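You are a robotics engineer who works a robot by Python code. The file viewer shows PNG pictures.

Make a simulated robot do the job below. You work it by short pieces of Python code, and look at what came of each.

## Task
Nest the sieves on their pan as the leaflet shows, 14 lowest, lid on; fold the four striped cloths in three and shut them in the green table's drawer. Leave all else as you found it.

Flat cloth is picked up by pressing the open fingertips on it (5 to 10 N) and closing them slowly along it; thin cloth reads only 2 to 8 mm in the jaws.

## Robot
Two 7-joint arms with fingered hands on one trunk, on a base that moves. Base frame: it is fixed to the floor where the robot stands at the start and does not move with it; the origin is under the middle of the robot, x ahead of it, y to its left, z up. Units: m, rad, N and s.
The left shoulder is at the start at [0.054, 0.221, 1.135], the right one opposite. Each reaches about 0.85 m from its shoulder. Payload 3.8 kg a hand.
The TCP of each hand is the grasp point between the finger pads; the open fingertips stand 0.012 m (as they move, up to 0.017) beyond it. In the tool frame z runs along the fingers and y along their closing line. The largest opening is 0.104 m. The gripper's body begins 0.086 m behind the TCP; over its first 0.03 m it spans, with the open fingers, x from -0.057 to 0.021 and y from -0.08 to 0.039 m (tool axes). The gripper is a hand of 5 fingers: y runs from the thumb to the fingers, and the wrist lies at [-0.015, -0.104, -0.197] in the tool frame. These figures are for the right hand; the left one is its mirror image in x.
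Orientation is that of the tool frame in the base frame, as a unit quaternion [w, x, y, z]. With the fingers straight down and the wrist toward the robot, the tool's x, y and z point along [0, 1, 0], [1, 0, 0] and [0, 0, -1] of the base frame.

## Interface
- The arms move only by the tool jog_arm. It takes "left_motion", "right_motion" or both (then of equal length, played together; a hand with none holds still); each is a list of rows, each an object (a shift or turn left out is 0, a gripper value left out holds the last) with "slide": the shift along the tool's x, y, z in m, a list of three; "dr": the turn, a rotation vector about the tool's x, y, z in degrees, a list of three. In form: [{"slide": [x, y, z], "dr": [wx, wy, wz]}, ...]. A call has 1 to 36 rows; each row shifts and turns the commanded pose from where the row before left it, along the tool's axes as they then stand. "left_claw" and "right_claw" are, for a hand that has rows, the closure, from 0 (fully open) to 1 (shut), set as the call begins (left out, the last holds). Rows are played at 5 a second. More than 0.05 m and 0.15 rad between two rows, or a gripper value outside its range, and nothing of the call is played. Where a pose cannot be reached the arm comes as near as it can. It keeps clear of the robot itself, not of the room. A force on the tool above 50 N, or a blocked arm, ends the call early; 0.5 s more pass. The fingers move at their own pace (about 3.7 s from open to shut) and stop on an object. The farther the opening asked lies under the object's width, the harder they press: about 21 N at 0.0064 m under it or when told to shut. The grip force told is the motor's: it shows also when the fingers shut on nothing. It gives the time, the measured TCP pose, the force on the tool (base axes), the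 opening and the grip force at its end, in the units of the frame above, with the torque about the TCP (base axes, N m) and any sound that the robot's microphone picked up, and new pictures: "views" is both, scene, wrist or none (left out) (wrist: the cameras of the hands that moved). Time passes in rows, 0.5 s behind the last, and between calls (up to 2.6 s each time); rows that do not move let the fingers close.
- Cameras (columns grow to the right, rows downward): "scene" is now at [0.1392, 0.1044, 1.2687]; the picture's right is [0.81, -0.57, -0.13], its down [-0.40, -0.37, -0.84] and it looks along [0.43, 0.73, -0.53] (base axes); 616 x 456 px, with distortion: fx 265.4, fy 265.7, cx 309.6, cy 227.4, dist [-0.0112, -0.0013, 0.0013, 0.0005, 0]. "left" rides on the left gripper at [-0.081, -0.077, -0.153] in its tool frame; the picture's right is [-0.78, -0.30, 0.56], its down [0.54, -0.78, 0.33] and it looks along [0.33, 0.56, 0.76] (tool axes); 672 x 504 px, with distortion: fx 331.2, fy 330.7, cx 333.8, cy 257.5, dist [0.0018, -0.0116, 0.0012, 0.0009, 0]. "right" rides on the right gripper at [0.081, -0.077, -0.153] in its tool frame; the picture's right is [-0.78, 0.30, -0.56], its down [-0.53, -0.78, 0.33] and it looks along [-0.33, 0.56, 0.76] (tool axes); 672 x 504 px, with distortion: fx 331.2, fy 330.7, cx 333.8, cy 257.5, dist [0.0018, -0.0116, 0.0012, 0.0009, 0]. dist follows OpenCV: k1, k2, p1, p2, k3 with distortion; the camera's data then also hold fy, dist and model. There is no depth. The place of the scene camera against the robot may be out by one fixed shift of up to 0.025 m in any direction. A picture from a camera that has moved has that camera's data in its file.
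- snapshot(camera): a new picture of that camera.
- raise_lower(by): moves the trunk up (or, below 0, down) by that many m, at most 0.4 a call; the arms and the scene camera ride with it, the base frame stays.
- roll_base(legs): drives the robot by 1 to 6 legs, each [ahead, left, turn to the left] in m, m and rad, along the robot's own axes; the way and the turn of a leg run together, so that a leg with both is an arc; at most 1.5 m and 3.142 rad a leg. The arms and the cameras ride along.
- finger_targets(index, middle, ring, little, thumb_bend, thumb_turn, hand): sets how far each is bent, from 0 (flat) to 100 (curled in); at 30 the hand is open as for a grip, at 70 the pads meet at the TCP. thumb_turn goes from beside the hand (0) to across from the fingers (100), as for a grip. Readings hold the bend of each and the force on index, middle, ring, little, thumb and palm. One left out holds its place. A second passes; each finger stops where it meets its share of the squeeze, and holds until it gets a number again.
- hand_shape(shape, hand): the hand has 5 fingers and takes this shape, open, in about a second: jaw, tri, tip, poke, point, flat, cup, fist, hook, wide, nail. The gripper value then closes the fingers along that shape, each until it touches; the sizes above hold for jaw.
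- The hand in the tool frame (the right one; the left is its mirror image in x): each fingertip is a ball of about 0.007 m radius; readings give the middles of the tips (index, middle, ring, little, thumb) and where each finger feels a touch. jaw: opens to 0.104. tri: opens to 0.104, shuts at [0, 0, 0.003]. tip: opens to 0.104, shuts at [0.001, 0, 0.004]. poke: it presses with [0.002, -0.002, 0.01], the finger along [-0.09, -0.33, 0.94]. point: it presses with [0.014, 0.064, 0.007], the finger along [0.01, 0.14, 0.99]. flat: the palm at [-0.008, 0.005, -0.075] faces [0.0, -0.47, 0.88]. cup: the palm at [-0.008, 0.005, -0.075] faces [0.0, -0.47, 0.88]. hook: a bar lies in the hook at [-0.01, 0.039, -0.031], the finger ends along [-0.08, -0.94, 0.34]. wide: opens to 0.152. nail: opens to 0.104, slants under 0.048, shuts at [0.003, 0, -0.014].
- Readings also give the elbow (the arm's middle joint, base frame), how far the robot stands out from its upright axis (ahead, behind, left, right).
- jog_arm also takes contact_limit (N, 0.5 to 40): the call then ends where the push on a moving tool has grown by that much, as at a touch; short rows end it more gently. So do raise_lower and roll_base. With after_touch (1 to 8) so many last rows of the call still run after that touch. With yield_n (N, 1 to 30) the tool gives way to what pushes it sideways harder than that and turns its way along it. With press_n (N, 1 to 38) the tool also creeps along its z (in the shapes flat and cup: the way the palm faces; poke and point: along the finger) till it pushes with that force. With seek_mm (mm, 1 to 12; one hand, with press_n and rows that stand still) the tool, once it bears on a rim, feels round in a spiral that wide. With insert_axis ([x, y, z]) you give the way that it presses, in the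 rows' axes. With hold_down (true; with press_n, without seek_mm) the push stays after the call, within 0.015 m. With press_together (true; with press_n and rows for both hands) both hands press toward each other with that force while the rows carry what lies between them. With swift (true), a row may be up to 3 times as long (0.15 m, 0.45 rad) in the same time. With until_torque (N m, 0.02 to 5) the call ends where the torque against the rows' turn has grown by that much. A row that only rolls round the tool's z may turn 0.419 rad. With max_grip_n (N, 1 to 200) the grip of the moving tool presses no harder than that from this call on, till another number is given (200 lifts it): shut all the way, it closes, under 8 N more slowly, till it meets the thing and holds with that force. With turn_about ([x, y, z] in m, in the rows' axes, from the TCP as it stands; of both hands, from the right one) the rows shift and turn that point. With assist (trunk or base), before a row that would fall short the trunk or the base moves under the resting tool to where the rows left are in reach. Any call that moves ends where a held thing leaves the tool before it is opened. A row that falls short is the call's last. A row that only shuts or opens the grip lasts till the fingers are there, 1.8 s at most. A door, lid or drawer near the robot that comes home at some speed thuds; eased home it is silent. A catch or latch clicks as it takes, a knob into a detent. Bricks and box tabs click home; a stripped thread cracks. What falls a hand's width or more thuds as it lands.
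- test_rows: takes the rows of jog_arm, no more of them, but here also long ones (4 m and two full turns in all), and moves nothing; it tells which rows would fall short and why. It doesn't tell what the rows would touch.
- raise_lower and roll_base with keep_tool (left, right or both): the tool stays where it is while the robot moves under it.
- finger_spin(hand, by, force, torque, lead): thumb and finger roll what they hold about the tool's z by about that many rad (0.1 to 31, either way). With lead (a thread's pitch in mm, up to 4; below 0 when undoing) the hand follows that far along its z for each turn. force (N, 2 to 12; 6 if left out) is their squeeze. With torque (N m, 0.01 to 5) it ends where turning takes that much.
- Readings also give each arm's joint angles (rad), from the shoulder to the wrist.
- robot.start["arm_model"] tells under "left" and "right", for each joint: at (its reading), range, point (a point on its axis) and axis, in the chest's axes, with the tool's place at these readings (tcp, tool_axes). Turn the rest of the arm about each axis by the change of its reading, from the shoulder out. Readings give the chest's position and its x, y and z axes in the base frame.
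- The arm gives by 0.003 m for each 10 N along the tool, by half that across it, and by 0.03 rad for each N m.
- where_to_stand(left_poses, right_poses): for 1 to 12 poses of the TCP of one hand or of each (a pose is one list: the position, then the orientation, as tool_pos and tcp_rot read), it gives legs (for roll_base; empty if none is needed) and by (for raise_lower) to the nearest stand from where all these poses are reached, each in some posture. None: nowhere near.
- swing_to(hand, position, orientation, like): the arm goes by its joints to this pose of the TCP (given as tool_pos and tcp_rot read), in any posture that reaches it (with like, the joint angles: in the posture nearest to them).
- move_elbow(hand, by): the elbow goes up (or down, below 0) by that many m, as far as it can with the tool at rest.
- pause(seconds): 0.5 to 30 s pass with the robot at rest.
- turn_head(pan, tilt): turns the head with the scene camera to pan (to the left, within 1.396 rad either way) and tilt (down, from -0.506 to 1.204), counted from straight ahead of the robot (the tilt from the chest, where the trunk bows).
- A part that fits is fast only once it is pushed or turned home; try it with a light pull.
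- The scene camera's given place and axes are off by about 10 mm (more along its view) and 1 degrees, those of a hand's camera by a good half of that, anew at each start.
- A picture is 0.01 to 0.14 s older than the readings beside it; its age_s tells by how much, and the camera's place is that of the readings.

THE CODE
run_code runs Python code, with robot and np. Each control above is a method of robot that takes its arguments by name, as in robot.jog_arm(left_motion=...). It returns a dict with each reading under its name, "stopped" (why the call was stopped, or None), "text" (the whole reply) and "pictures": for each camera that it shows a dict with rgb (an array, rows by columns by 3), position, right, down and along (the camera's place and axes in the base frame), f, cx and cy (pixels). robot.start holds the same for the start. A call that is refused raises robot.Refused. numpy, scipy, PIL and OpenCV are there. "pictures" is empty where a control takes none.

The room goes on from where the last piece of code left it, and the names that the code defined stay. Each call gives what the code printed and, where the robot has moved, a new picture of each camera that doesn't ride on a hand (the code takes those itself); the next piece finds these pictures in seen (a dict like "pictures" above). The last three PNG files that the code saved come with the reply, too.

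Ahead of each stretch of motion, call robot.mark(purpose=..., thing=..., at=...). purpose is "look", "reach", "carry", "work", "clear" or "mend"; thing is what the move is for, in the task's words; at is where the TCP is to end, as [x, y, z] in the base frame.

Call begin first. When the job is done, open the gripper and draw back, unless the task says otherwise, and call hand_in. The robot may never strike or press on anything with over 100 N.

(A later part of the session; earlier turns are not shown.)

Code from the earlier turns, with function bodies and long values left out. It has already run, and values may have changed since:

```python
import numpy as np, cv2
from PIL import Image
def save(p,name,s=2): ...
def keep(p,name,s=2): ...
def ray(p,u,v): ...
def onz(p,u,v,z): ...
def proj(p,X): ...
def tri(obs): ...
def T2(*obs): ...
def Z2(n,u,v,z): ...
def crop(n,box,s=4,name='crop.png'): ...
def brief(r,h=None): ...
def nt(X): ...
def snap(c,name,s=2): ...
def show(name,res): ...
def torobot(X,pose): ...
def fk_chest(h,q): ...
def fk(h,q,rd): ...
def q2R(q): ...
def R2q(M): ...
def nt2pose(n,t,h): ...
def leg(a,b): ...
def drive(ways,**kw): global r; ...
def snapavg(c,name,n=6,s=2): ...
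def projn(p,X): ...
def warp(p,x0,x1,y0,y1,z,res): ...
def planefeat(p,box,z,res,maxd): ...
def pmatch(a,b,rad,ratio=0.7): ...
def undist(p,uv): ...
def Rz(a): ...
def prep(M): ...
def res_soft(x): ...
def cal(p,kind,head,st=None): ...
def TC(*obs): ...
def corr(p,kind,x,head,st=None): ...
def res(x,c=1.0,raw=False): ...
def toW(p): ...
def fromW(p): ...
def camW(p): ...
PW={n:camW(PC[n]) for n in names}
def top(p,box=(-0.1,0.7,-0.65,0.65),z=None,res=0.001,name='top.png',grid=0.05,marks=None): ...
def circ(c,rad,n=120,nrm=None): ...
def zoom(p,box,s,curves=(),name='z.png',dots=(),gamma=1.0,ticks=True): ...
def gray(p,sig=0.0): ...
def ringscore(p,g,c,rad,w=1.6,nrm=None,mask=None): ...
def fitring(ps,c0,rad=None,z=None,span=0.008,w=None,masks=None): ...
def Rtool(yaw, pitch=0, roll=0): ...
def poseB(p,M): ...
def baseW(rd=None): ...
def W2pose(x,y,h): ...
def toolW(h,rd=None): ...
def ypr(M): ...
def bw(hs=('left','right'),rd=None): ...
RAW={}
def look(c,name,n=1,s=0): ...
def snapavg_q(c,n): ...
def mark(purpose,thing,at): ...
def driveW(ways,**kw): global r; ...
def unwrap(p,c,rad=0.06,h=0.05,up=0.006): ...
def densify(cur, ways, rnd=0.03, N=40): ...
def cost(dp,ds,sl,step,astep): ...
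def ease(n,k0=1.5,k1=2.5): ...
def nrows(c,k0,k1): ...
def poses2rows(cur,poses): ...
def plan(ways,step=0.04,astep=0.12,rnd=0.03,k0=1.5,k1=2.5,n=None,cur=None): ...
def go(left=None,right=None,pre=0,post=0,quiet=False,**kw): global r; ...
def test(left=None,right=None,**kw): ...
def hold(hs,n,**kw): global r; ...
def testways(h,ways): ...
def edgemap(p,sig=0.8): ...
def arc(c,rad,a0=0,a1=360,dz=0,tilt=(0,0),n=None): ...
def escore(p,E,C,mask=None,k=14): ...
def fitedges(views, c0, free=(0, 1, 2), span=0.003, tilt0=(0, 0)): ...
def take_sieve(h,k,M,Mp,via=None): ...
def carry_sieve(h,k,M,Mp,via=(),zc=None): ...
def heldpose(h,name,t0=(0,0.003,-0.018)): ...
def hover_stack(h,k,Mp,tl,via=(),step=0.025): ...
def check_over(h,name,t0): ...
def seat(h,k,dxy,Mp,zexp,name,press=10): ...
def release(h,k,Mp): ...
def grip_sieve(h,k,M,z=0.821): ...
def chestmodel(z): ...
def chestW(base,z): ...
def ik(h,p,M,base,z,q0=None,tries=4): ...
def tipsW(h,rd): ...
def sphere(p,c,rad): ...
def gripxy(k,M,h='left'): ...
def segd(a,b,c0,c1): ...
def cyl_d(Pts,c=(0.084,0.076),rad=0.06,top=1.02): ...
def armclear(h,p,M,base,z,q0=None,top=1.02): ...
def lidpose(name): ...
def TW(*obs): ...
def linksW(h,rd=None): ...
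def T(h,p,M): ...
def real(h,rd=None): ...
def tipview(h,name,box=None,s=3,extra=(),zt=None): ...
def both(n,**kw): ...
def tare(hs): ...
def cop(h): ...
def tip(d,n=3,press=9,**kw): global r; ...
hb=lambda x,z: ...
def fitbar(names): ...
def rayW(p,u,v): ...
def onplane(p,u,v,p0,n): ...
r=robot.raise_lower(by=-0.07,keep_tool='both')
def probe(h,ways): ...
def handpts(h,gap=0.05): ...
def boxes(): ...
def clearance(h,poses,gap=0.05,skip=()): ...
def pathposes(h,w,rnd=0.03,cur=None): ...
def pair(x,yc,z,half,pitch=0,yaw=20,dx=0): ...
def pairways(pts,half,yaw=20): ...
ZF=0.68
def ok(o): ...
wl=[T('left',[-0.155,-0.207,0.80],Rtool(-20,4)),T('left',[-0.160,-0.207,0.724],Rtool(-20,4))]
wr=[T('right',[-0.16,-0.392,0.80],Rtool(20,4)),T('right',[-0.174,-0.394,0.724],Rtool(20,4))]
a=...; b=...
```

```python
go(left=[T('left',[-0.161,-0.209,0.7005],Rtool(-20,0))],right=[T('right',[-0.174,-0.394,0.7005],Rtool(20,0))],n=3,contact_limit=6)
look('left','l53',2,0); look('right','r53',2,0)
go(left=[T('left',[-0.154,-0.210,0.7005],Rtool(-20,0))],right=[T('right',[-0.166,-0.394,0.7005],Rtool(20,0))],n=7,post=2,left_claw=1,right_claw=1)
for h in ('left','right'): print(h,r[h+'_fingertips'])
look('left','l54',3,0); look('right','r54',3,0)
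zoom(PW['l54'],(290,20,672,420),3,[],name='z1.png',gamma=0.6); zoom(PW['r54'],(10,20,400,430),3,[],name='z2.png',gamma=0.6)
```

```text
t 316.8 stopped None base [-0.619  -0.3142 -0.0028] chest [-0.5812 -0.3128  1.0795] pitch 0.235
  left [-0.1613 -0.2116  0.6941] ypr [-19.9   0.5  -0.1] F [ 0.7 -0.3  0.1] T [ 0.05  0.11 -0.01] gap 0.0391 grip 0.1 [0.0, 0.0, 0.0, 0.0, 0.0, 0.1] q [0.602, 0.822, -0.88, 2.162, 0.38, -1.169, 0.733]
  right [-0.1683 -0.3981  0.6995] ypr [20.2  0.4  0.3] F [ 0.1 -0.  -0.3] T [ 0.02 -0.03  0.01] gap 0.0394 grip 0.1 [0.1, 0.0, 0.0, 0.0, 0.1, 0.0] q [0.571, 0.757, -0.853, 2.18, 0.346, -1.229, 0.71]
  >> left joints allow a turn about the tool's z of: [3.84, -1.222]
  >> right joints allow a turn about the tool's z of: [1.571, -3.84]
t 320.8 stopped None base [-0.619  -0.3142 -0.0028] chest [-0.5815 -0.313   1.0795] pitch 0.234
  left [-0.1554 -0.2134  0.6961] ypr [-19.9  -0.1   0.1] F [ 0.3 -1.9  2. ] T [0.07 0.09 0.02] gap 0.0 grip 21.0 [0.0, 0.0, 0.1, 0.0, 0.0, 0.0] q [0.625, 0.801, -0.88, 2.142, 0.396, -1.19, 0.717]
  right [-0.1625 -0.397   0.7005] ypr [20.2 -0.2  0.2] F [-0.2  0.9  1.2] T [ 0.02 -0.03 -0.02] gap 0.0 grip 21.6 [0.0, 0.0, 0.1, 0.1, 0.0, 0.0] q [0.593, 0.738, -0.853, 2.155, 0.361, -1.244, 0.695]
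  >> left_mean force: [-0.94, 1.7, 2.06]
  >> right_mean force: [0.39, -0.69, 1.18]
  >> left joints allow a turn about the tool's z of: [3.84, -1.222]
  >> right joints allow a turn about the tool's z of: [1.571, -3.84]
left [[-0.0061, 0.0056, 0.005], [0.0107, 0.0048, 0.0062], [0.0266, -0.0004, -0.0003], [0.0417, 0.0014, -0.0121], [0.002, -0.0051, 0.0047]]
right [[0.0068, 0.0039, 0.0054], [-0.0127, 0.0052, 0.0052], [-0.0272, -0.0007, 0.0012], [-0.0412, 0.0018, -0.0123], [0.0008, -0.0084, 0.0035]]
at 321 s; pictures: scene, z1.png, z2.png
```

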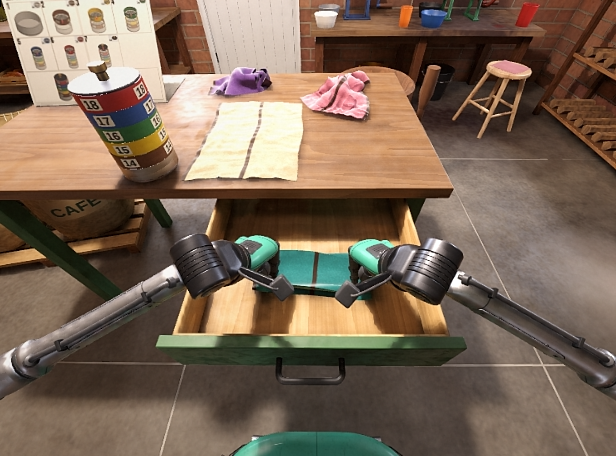

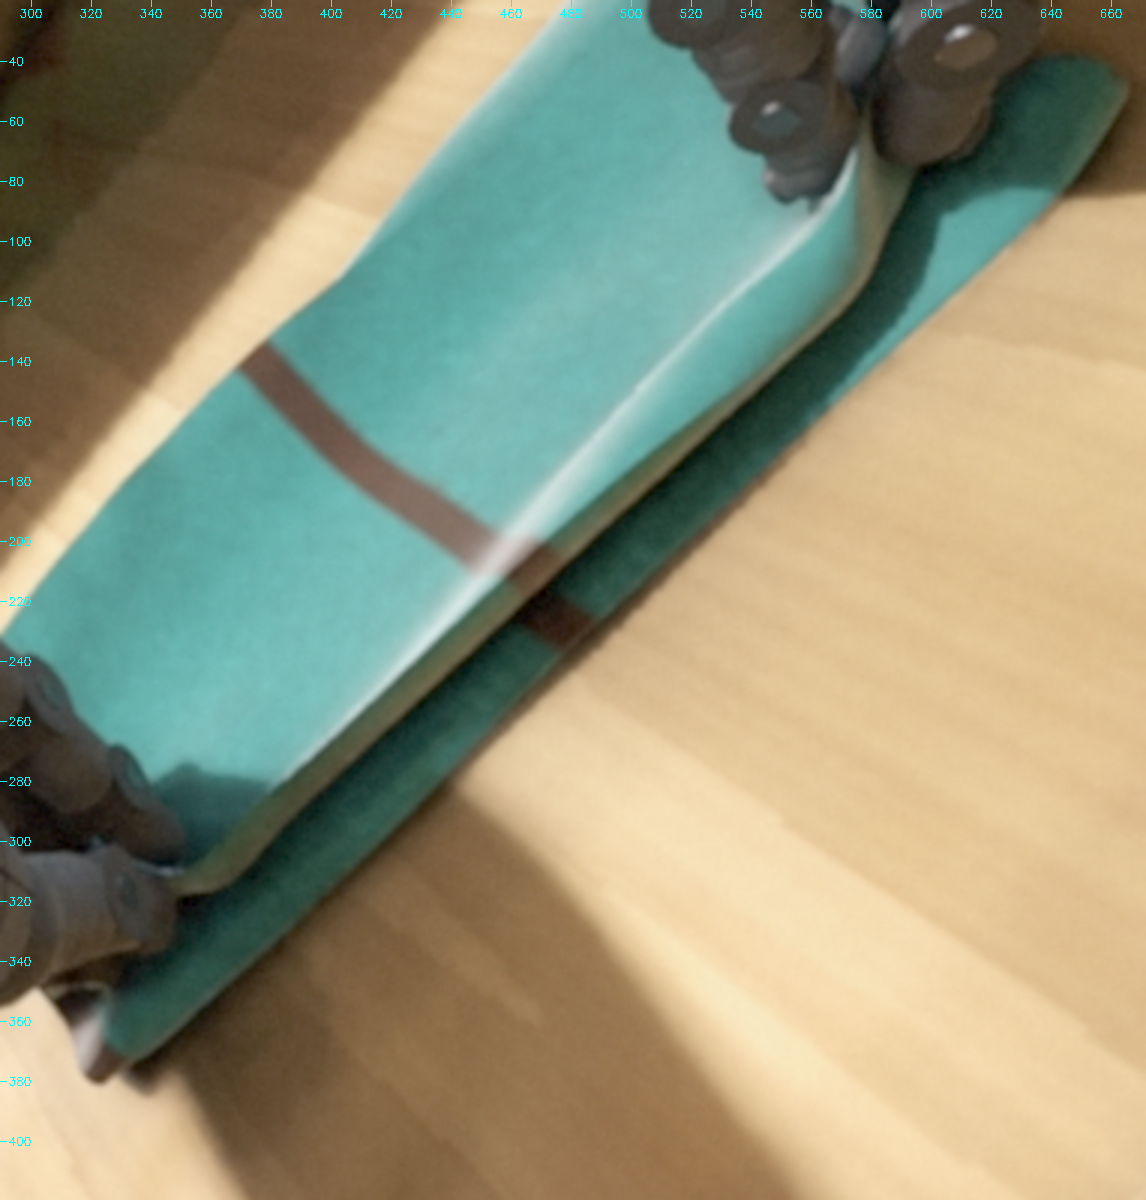

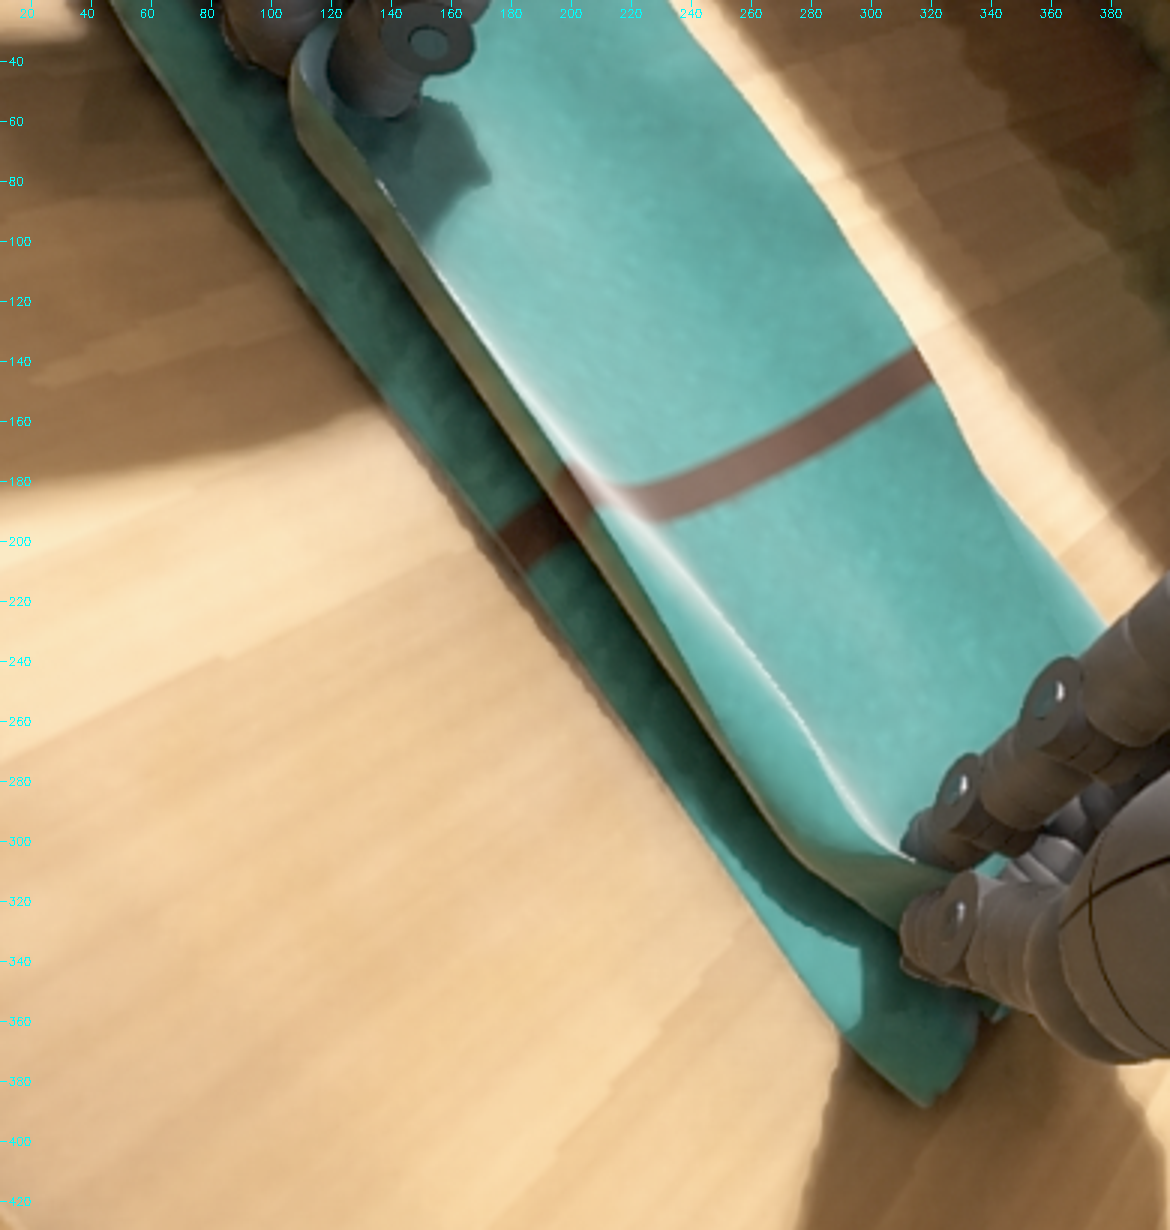

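```python
print(real('left'),real('right'))
half=0.092; yc=-0.302
W_=pairways([(-0.145,yc,ZF+0.05,2),(-0.095,yc,ZF+0.125,6),(-0.135,yc,ZF+0.19,8),(-0.125,yc,ZF+0.228,8)],half)
if ok(test(**W_,step=0.018,rnd=0.02)):
    go(**W_,step=0.018,rnd=0.02,k0=2,k1=2)
    p=look('scene','s42',3,0); zoom(p,(170,150,460,350),4,[],name='z2.png',gamma=0.7)
    a=look('left','l55',2,0); b=look('right','r55',2,0)
    Image.fromarray((255*(np.hstack([RAW['l55'][0]['rgb'],RAW['r55'][0]['rgb']])/255.)**0.65).astype(np.uint8)).save('z1.png')
```

```text
[-0.1543 -0.2106  0.7021] [-0.1672 -0.3929  0.7015]
15 rows: every row is in reach
left fingertips at the last pose, as now bent (base frame): [[0.993, 0.917, 0.897], [0.993, 0.9, 0.896], [0.997, 0.884, 0.901], [0.996, 0.869, 0.914], [1.004, 0.909, 0.897]]
right fingertips at the last pose, as now bent (base frame): [[0.945, 1.08, 0.902], [0.932, 1.095, 0.903], [0.93, 1.11, 0.906], [0.92, 1.122, 0.919], [0.952, 1.092, 0.901]]
t 324.2 stopped None base [-0.6191 -0.3141 -0.0028] chest [-0.5812 -0.3129  1.0795] pitch 0.235
  left [-0.1251 -0.2137  0.901 ] ypr [-20.2   7.8   0.2] F [ 0.8 -1.   0. ] T [0.06 0.11 0.02] gap 0.0 grip 20.9 [0.0, 0.1, 0.0, 0.1, 0.0, 0.0] q [0.967, 0.77, -0.658, 2.307, 0.721, -1.532, 0.682]
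  right [-0.1195 -0.3984  0.9074] ypr [19.8  7.8 -0.2] F [0.  0.4 0. ] T [ 0.04 -0.    0.02] gap 0.0 grip 20.8 [0.0, 0.0, 0.0, 0.0, 0.0, 0.0] q [0.963, 0.661, -0.639, 2.276, 0.663, -1.602, 0.653]
  >> left joints allow a turn about the tool's z of: [3.84, -0.698]
  >> right joints allow a turn about the tool's z of: [2.094, -3.84]
at 325 s; pictures: scene, z2.png, z1.png
```

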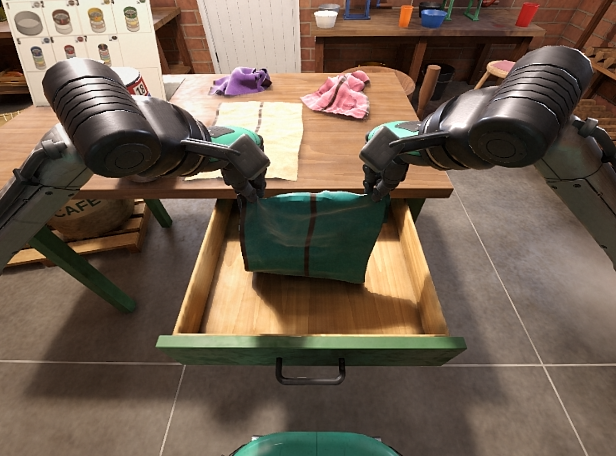

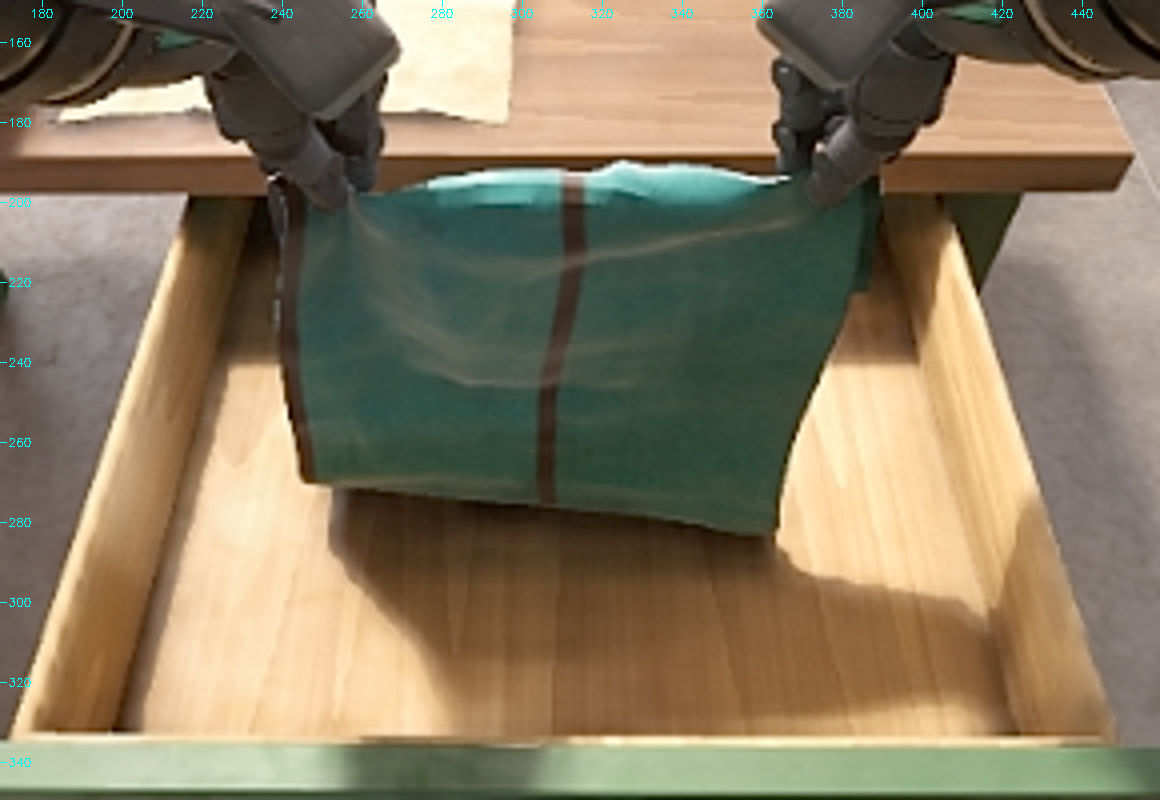

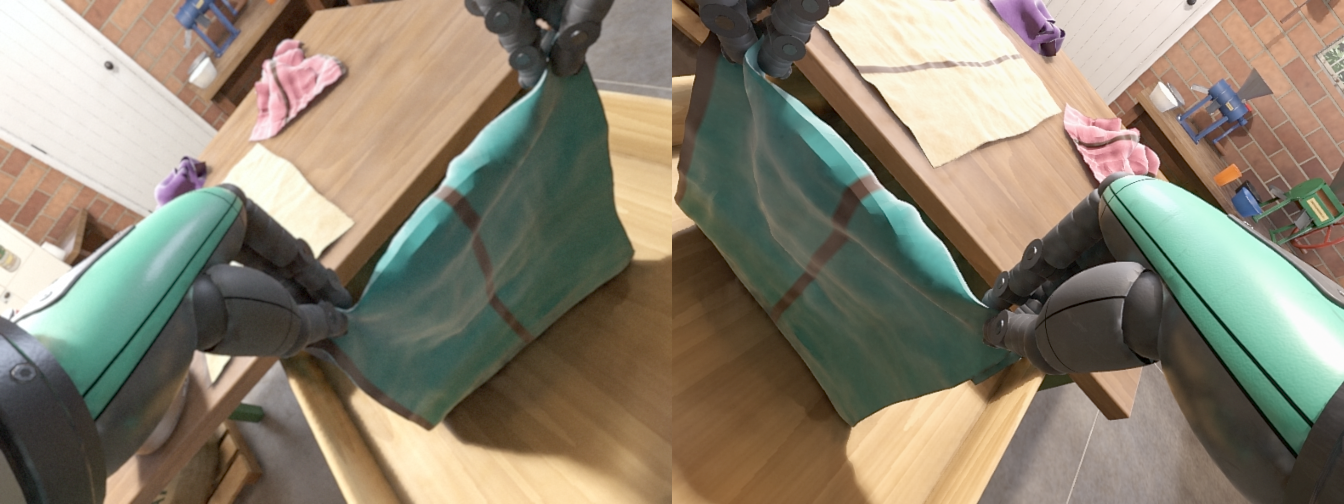

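```python
W_=pairways([(-0.135,yc,ZF+0.255,6),(-0.172,yc,ZF+0.262,4)],half)
if ok(test(**W_,step=0.015,rnd=0.02)):
    go(**W_,step=0.015,rnd=0.02,k0=1.5,k1=2,post=2)
    p=look('scene','s43',3,0); zoom(p,(170,150,460,350),4,[],name='z2.png',gamma=0.7)
    a=look('left','l56',2,0); b=look('right','r56',2,0)
    Image.fromarray((255*(np.hstack([RAW['l56'][0]['rgb'],RAW['r56'][0]['rgb']])/255.)**0.65).astype(np.uint8)).save('z1.png')
```

```text
6 rows: every row is in reach
left fingertips at the last pose, as now bent (base frame): [[1.039, 0.93, 0.932], [1.039, 0.913, 0.931], [1.043, 0.896, 0.936], [1.041, 0.881, 0.949], [1.05, 0.921, 0.932]]
right fingertips at the last pose, as now bent (base frame): [[0.992, 1.092, 0.936], [0.978, 1.108, 0.936], [0.976, 1.123, 0.94], [0.965, 1.134, 0.953], [0.998, 1.105, 0.936]]
t 326.3 stopped None base [-0.6191 -0.3141 -0.0028] chest [-0.581  -0.313   1.0795] pitch 0.235
  left [-0.1724 -0.2131  0.9366] ypr [-19.8   4.1   0.2] F [ 0.9 -2.1 -0.1] T [0.07 0.11 0.03] gap 0.0 grip 21.0 [0.0, 0.0, 0.0, 0.1, 0.0, 0.0] q [1.049, 0.749, -0.607, 2.416, 0.855, -1.747, 0.766]
  right [-0.1667 -0.3981  0.9408] ypr [20.   4.2 -0.1] F [-0.1  1.3  0.4] T [0.04 0.02 0.01] gap 0.0 grip 21.2 [0.1, 0.0, 0.1, 0.0, 0.1, 0.1] q [1.038, 0.628, -0.595, 2.381, 0.784, -1.817, 0.73]
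  >> left_mean force: [-1.2, 1.65, 0.06]
  >> right_mean force: [0.57, -1.08, 0.17]
  >> left joints allow a turn about the tool's z of: [3.84, -2.443]
  >> right joints allow a turn about the tool's z of: [2.618, -3.84]
at 327 s; pictures: scene, z2.png, z1.png
```

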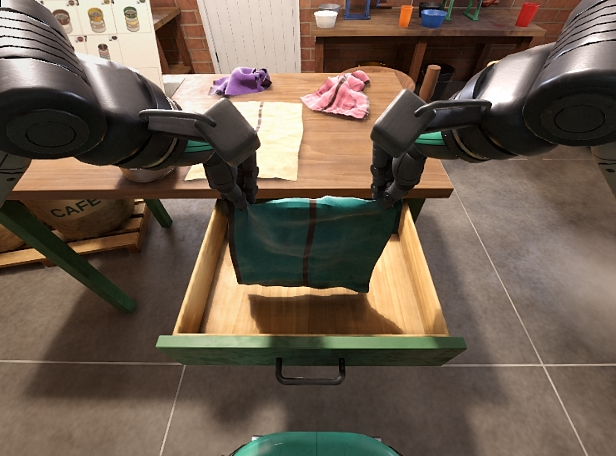

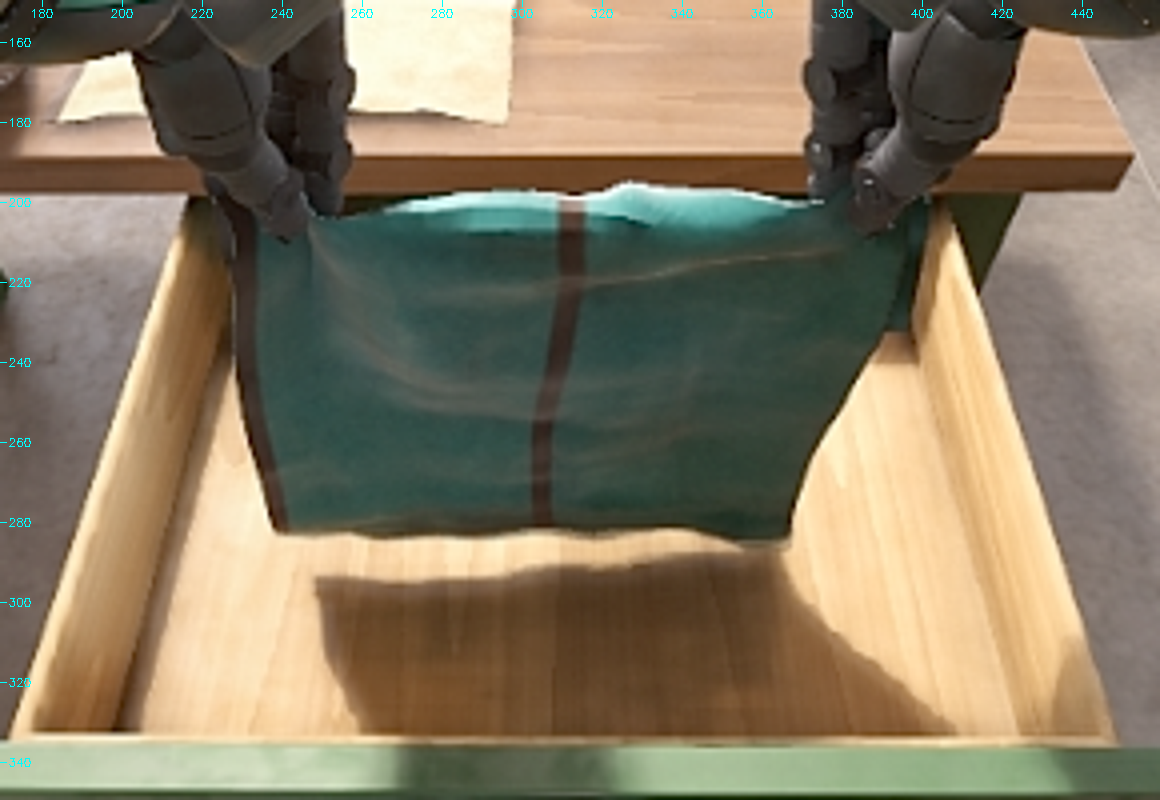

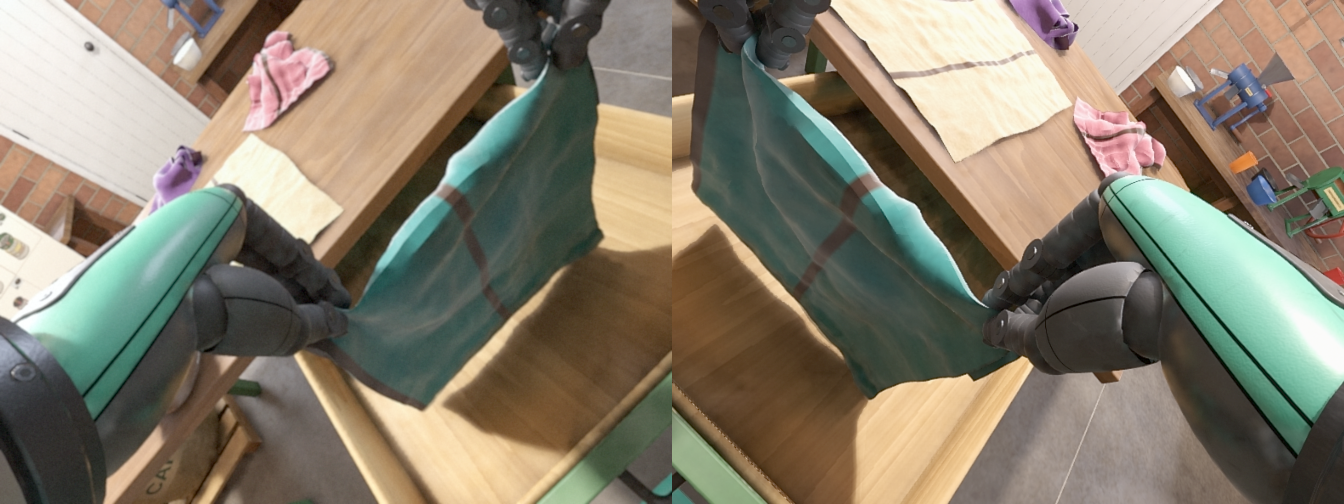

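```python
print('bl',TW(('s43',238,282),('l56',422,409),('r56',19,213)))
print('br',TW(('s43',367,285.5),('l56',603,234),('r56',197,398)))
print('bm',TW(('s43',305,281.5),('l56',505,321),('r56',123,302)))
print('short r',TW(('s43',397,232),('r56',303,380)))
print('shadow l',onz(PW['s43'],248.5,293.5,ZF),'shadow r',onz(PW['s43'],364,288,ZF),'shadow m',onz(PW['s43'],308,291.5,ZF))
print('corner rays at floor',onz(PW['s43'],238,282,ZF),onz(PW['s43'],367,285.5,ZF),onz(PW['s43'],305,281.5,ZF))
print(real('left'),real('right'))
```

```text
bl (array([-0.1864, -0.1622,  0.7281]), [0.0052, 0.0102, 0.0153])
br (array([-0.193 , -0.4005,  0.7349]), [0.0015, 0.0044, 0.0047])
bm (array([-0.1785, -0.2848,  0.7205]), [0.0023, 0.0052, 0.0061])
short r (array([-0.1752, -0.4265,  0.8721]), [0.001, 0.001])
shadow l [-0.1822 -0.1694  0.68  ] shadow r [-0.1693 -0.4073  0.68  ] shadow m [-0.1774 -0.2914  0.68  ]
corner rays at floor [-0.1561 -0.143   0.68  ] [-0.1635 -0.4142  0.68  ] [-0.1545 -0.2848  0.68  ]
[-0.1718 -0.2101  0.9426] [-0.1715 -0.3939  0.9416]
at 327 s; pictures: none, as the robot has not moved
```

```python
def pair(x,yc,z,half,pitch=0,yaw=20,dx=0,dz=0):
    return T('left',[x-dx,yc+half,z-dz],Rtool(-yaw,pitch)),T('right',[x+dx,yc-half,z+dz],Rtool(yaw,pitch))
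def pairways(pts,half,yaw=20,dx=0,dz=0):
    P=[pair(p[0],p[1],p[2],half,p[3] if len(p)>3 else 0,yaw,dx,dz) for p in pts]
    return dict(left=[a for a,b in P],right=[b for a,b in P])
half=0.0908
W_=pairways([(-0.150,yc,ZF+0.250,6),(-0.100,yc,ZF+0.224,9),(-0.066,yc,ZF+0.192,11)],half,dz=0.005)
mark('work','the teal striped cloth',[-0.14,yc,ZF+0.026])
if ok(test(**W_,step=0.017,rnd=0.02)):
    go(**W_,step=0.017,rnd=0.02,k0=1,k1=2)
    p=look('scene','s44',3,0); zoom(p,(170,150,460,350),4,[],name='z2.png',gamma=0.7)
    a=look('left','l57',2,0); b=look('right','r57',2,0)
    Image.fromarray((255*(np.hstack([RAW['l57'][0]['rgb'],RAW['r57'][0]['rgb']])/255.)**0.65).astype(np.uint8)).save('z1.png')
```

```text
10 rows: every row is in reach
left fingertips at the last pose, as now bent (base frame): [[0.936, 0.903, 0.857], [0.936, 0.886, 0.856], [0.941, 0.869, 0.861], [0.94, 0.854, 0.873], [0.947, 0.894, 0.856]]
right fingertips at the last pose, as now bent (base frame): [[0.89, 1.062, 0.872], [0.876, 1.078, 0.873], [0.874, 1.094, 0.875], [0.865, 1.106, 0.888], [0.897, 1.075, 0.871]]
t 329.1 stopped None base [-0.6191 -0.3141 -0.0028] chest [-0.5817 -0.3129  1.0801] pitch 0.234
  left [-0.0667 -0.2147  0.8604] ypr [-20.1  10.7  -0.2] F [ 0.6 -0.8  0.2] T [0.1  0.1  0.05] gap 0.0 grip 21.3 [0.0, 0.0, 0.0, 0.0, 0.0, 0.0] q [0.92, 0.723, -0.702, 2.114, 0.616, -1.323, 0.595]
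  right [-0.0619 -0.3971  0.8756] ypr [20.  11.2  0.1] F [ 0.1 -0.5  0.1] T [0.07 0.01 0.05] gap 0.0 grip 21.3 [0.1, 0.1, 0.0, 0.0, 0.0, 0.0] q [0.941, 0.637, -0.681, 2.094, 0.585, -1.389, 0.572]
  >> left joints allow a turn about the tool's z of: [3.665, -1.047]
  >> right joints allow a turn about the tool's z of: [2.269, -3.491]
at 330 s; pictures: scene, z2.png, z1.png
```

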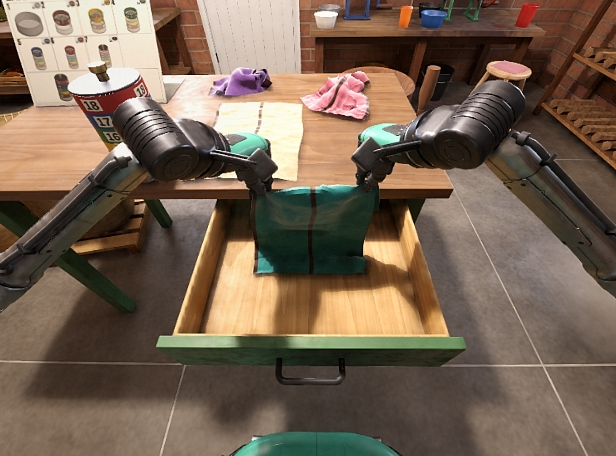

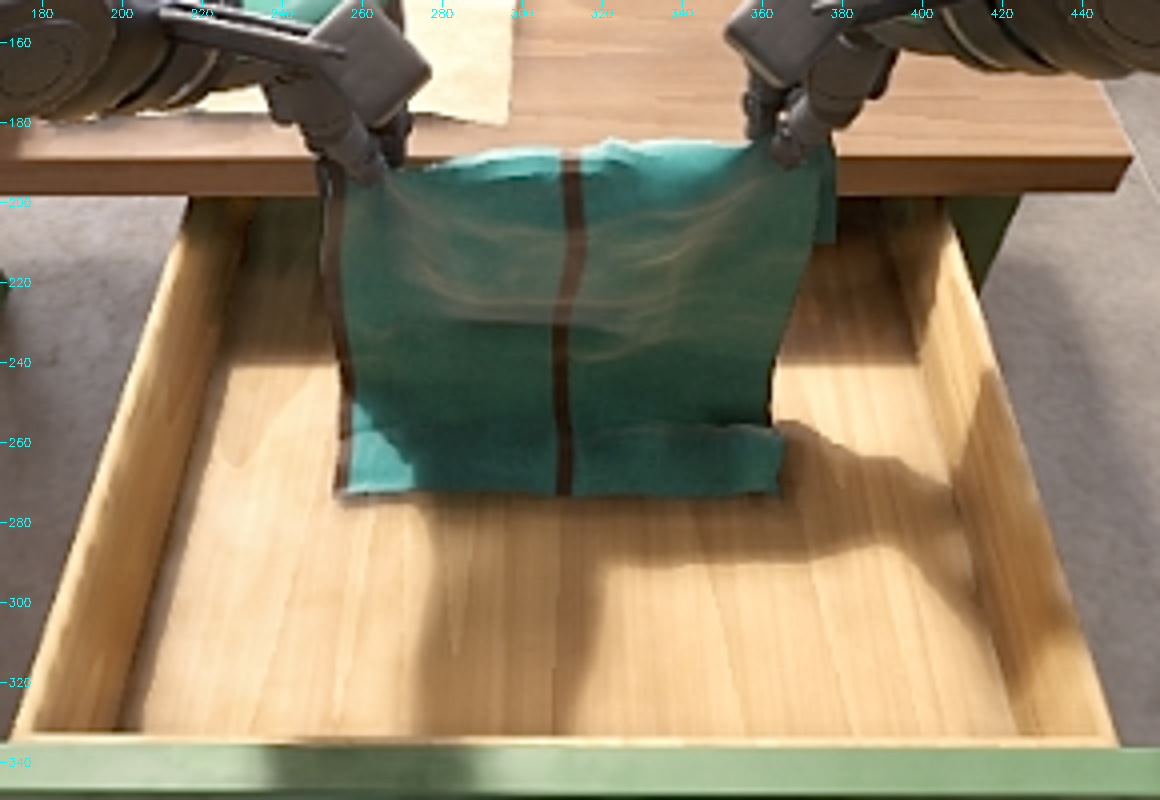

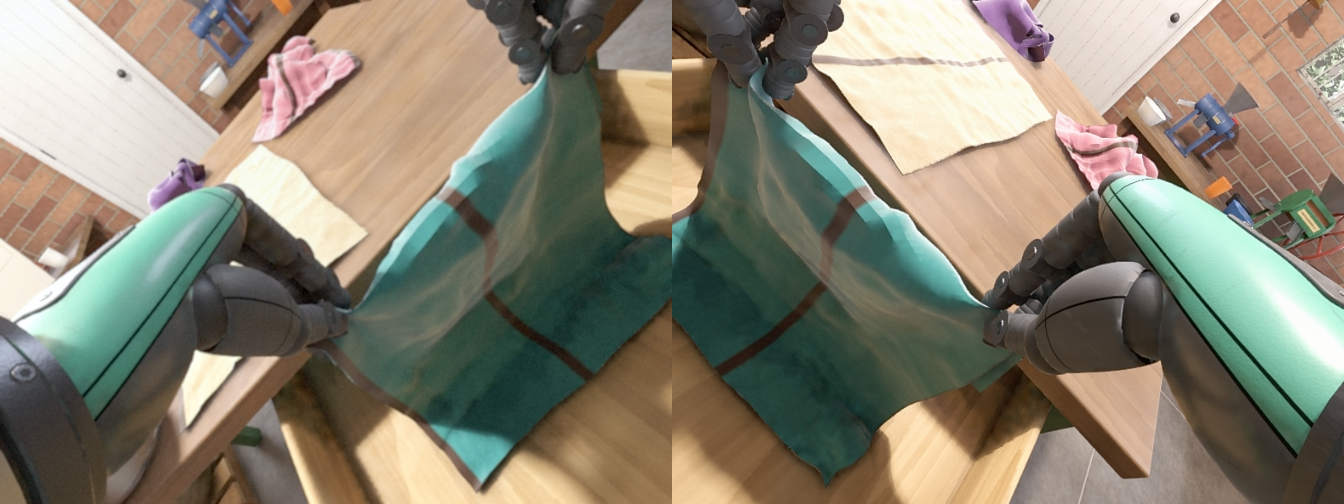

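```python
p=PW['s44']; E=[onz(p,*uv,ZF+0.004) for uv in [(253.5,273),(310.5,273.5),(364,273.5)]]; print(np.round(E,4))
xe=E[1][0]
a1,b1=pair(-0.028,yc,ZF+0.140,half,13,dz=0.003); a2,b2=pair(-0.050,yc,ZF+0.112,half,13,dz=0.002); a3,b3=pair(xe+0.006,yc,ZF+0.023,half,12,dx=-0.004)
W_=dict(left=[a1,a2,a3],right=[b1,b2,b3])
cl=[clearance(h,pathposes(h,W_[h],0.006),gap=0.0) for h in W_]; print(cl)
if ok(test(**W_,step=0.015,rnd=0.006)) and min(c['top'][0] for c in cl)>0.004:
    go(**W_,step=0.015,rnd=0.006,k0=1.5,k1=2)
    p=look('scene','s45',3,0); zoom(p,(170,150,460,350),4,[],name='z2.png',gamma=0.7)
    a=look('left','l58',2,0); b=look('right','r58',2,0)
    Image.fromarray((255*(np.hstack([RAW['l58'][0]['rgb'],RAW['r58'][0]['rgb']])/255.)**0.65).astype(np.uint8)).save('z1.png')
```

```text
[[-0.1359 -0.1735  0.684 ]
 [-0.1369 -0.2963  0.684 ]
 [-0.1367 -0.4108  0.684 ]]
[{'top': (0.008, 54, 5), 'front': (0.049, 66, 13), 'lw': (0.06, 66, 11), 'rw': (0.237, 66, 13), 'stack': np.float64(0.192)}, {'top': (0.012, 55, 5), 'front': (0.053, 66, 13), 'lw': (0.252, 66, 13), 'rw': (0.051, 66, 11), 'stack': np.float64(0.392)}]
17 rows: every row is in reach
left fingertips at the last pose, as now bent (base frame): [[0.993, 0.919, 0.694], [0.993, 0.902, 0.693], [0.998, 0.885, 0.697], [0.997, 0.87, 0.71], [1.004, 0.91, 0.692]]
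right fingertips at the last pose, as now bent (base frame): [[0.956, 1.081, 0.7], [0.943, 1.096, 0.7], [0.941, 1.112, 0.703], [0.932, 1.124, 0.716], [0.963, 1.093, 0.698]]
t 333.4 stopped None base [-0.619  -0.3142 -0.0028] chest [-0.5814 -0.3128  1.0792] pitch 0.235
  left [-0.1257 -0.2143  0.6972] ypr [-20.3  12.3   0.1] F [ 0.8 -0.4  0.4] T [0.06 0.12 0.01] gap 0.0 grip 20.8 [0.1, 0.1, 0.1, 0.1, 0.0, 0.0] q [0.515, 0.812, -0.829, 2.122, 0.19, -0.955, 0.761]
  right [-0.1305 -0.3974  0.7033] ypr [20.1 12.  -0. ] F [ 0.3 -0.8  0.5] T [0.08 0.04 0.09] gap 0.0 grip 20.4 [0.1, 0.0, 0.0, 0.0, 0.0, 0.1] q [0.496, 0.752, -0.806, 2.138, 0.173, -1.011, 0.733]
  >> left joints allow a turn about the tool's z of: [4.014, -1.92]
  >> right joints allow a turn about the tool's z of: [1.745, -4.014]
at 333 s; pictures: scene, z2.png, z1.png
```

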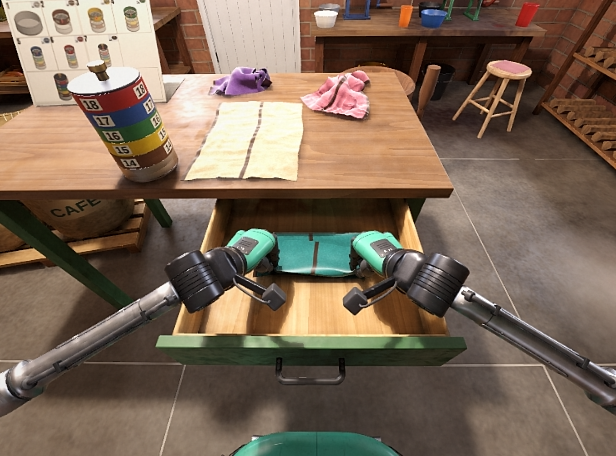

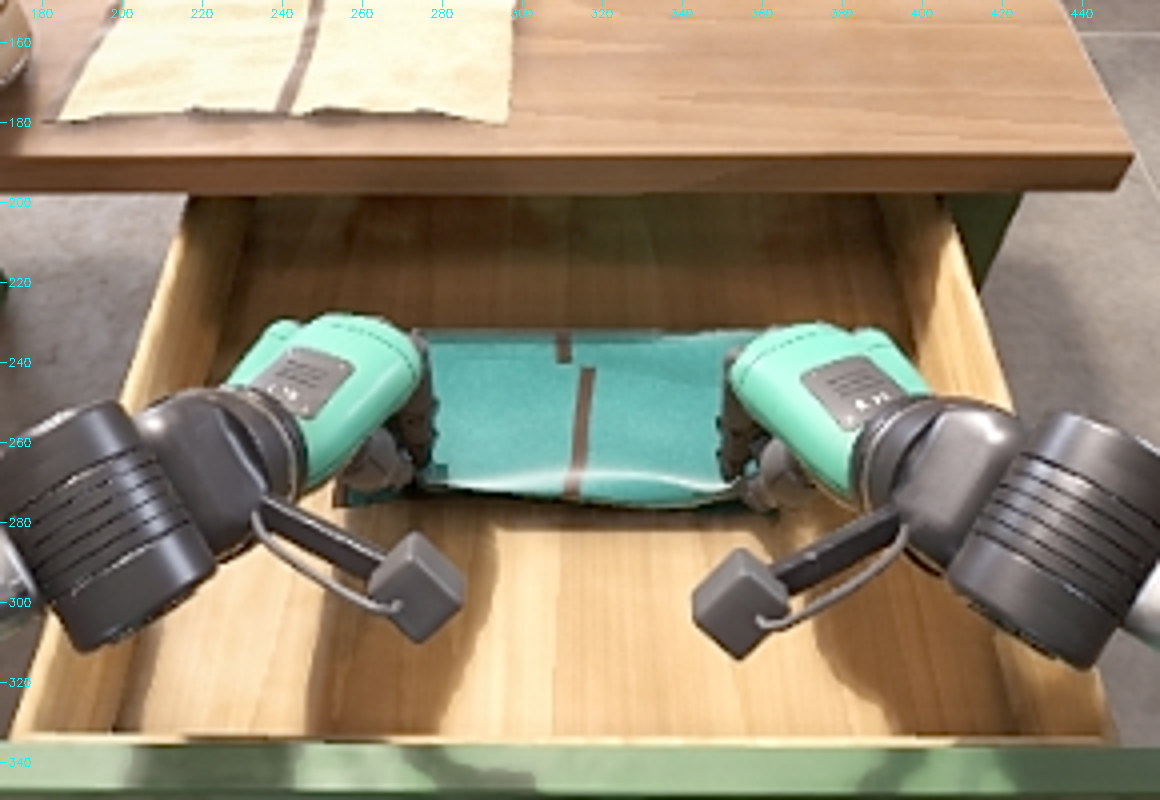

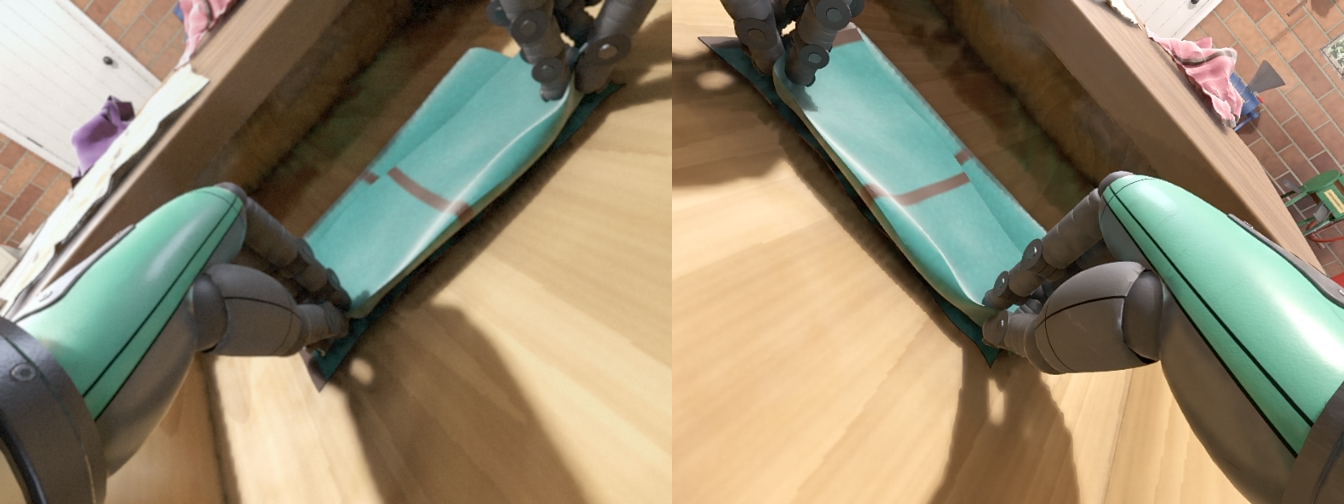

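```python
a=top(PW['l58'],box=(-0.18,0.02,-0.46,-0.14),z=ZF+0.008,res=0.0005,name=None,grid=0.02); b=top(PW['r58'],box=(-0.18,0.02,-0.46,-0.14),z=ZF+0.008,res=0.0005,name=None,grid=0.02)
c=top(PW['s45'],box=(-0.18,0.02,-0.46,-0.14),z=ZF+0.008,res=0.0005,name=None,grid=0.02)
im=np.vstack([np.hstack([a,b]),np.hstack([c,c*0])]); Image.fromarray((255*(im/255.)**0.7).astype(np.uint8)).save('z1.png')
print(TW(('l58',391,170),('r58',295,177),('s45',316.5,241.5)),TW(('l58',366,174),('r58',294,154),('s45',310.5,233)))
```

```text
(array([-0.0508, -0.3103,  0.6841]), [0.0012, 0.0012, 0.0014]) (array([-0.0306, -0.2959,  0.6863]), [0.0012, 0.0018, 0.0014])
at 333 s; pictures: z1.png
```

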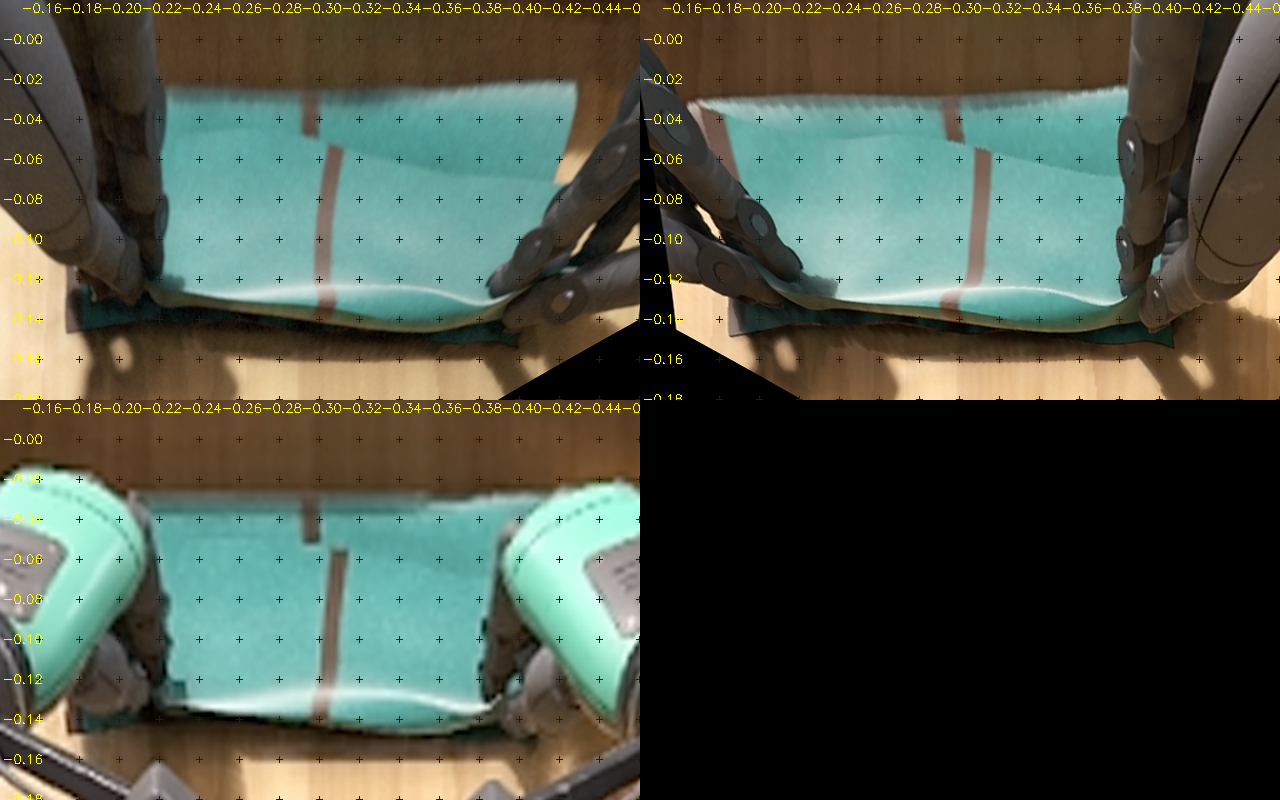

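```python
mark('mend','the teal striped cloth',[0.225,-0.405,0.83])
W_=pairways([(-0.115,yc,ZF+0.05,12),(-0.07,yc,ZF+0.125,13),(-0.085,yc,ZF+0.23,15),(-0.095,yc,1.03,16)],half,dz=0.006)
if ok(test(**W_,step=0.028)):
    go(**W_,step=0.028,k0=2,k1=3)
    driveW([(-0.55,-0.42,0)]); bw(['left','right'])
    yc=-0.408
    W_=pairways([(0.05,yc,1.005,16),(0.13,yc,0.95,18),(0.19,yc,0.905,20),(0.222,yc,0.835,20)],half,dx=0.010)
    test(**W_,step=0.022)
    p=look('scene','s46',3,2)
```

```text
15 rows: every row is in reach
left fingertips at the last pose, as now bent (base frame): [[0.963, 0.91, 1.015], [0.962, 0.893, 1.014], [0.967, 0.876, 1.018], [0.968, 0.861, 1.03], [0.973, 0.901, 1.013]]
right fingertips at the last pose, as now bent (base frame): [[0.916, 1.069, 1.032], [0.903, 1.085, 1.033], [0.901, 1.101, 1.035], [0.893, 1.113, 1.048], [0.923, 1.082, 1.03]]
t 336.9 stopped None base [-0.6191 -0.3141 -0.0028] chest [-0.5814 -0.3129  1.0793] pitch 0.235
  left [-0.0932 -0.2139  1.0181] ypr [-19.6  16.   -0.3] F [ 0.6 -0.6  0.2] T [0.07 0.11 0.03] gap 0.0 grip 21.1 [0.0, 0.0, 0.0, 0.0, 0.0, 0.0] q [1.21, 0.668, -0.557, 2.215, 0.815, -1.632, 0.639]
  right [-0.0894 -0.3965  1.0366] ypr [20.1 15.9  0.2] F [ 0.5 -0.7  0.2] T [0.07 0.07 0.1 ] gap 0.0 grip 21.0 [0.1, 0.0, 0.0, 0.1, 0.0, 0.0] q [1.25, 0.548, -0.538, 2.162, 0.771, -1.717, 0.602]
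  >> left joints allow a turn about the tool's z of: [3.665, -2.618]
  >> right joints allow a turn about the tool's z of: [2.269, -3.491]
t 338.9 stopped None base [-0.5522 -0.4188  0.0082] chest [-0.5124 -0.4197  1.0795] pitch 0.234
  left [-0.0249 -0.3189  1.0179] ypr [-19.5  15.9  -0.3] F [ 0.7 -0.5  0.2] T [0.08 0.12 0.02] gap 0.0 grip 21.0 [0.0, 0.1, 0.0, 0.1, 0.0, 0.0] q [1.211, 0.667, -0.557, 2.213, 0.817, -1.634, 0.639]
  right [-0.0202 -0.5009  1.0368] ypr [20.4 16.   0. ] F [-0.  -0.9  0.2] T [0.1  0.01 0.11] gap 0.0 grip 21.1 [0.0, 0.0, 0.0, 0.0, 0.0, 0.0] q [1.25, 0.546, -0.539, 2.161, 0.77, -1.716, 0.602]
17 rows: every row is in reach
left fingertips at the last pose, as now bent (base frame): [[0.638, 0.931, 0.827], [0.637, 0.914, 0.826], [0.643, 0.897, 0.83], [0.644, 0.882, 0.842], [0.648, 0.922, 0.824]]
right fingertips at the last pose, as now bent (base frame): [[0.573, 1.084, 0.831], [0.559, 1.101, 0.832], [0.558, 1.116, 0.833], [0.55, 1.13, 0.846], [0.579, 1.097, 0.828]]
at 339 s; pictures: scene, s46.png
```

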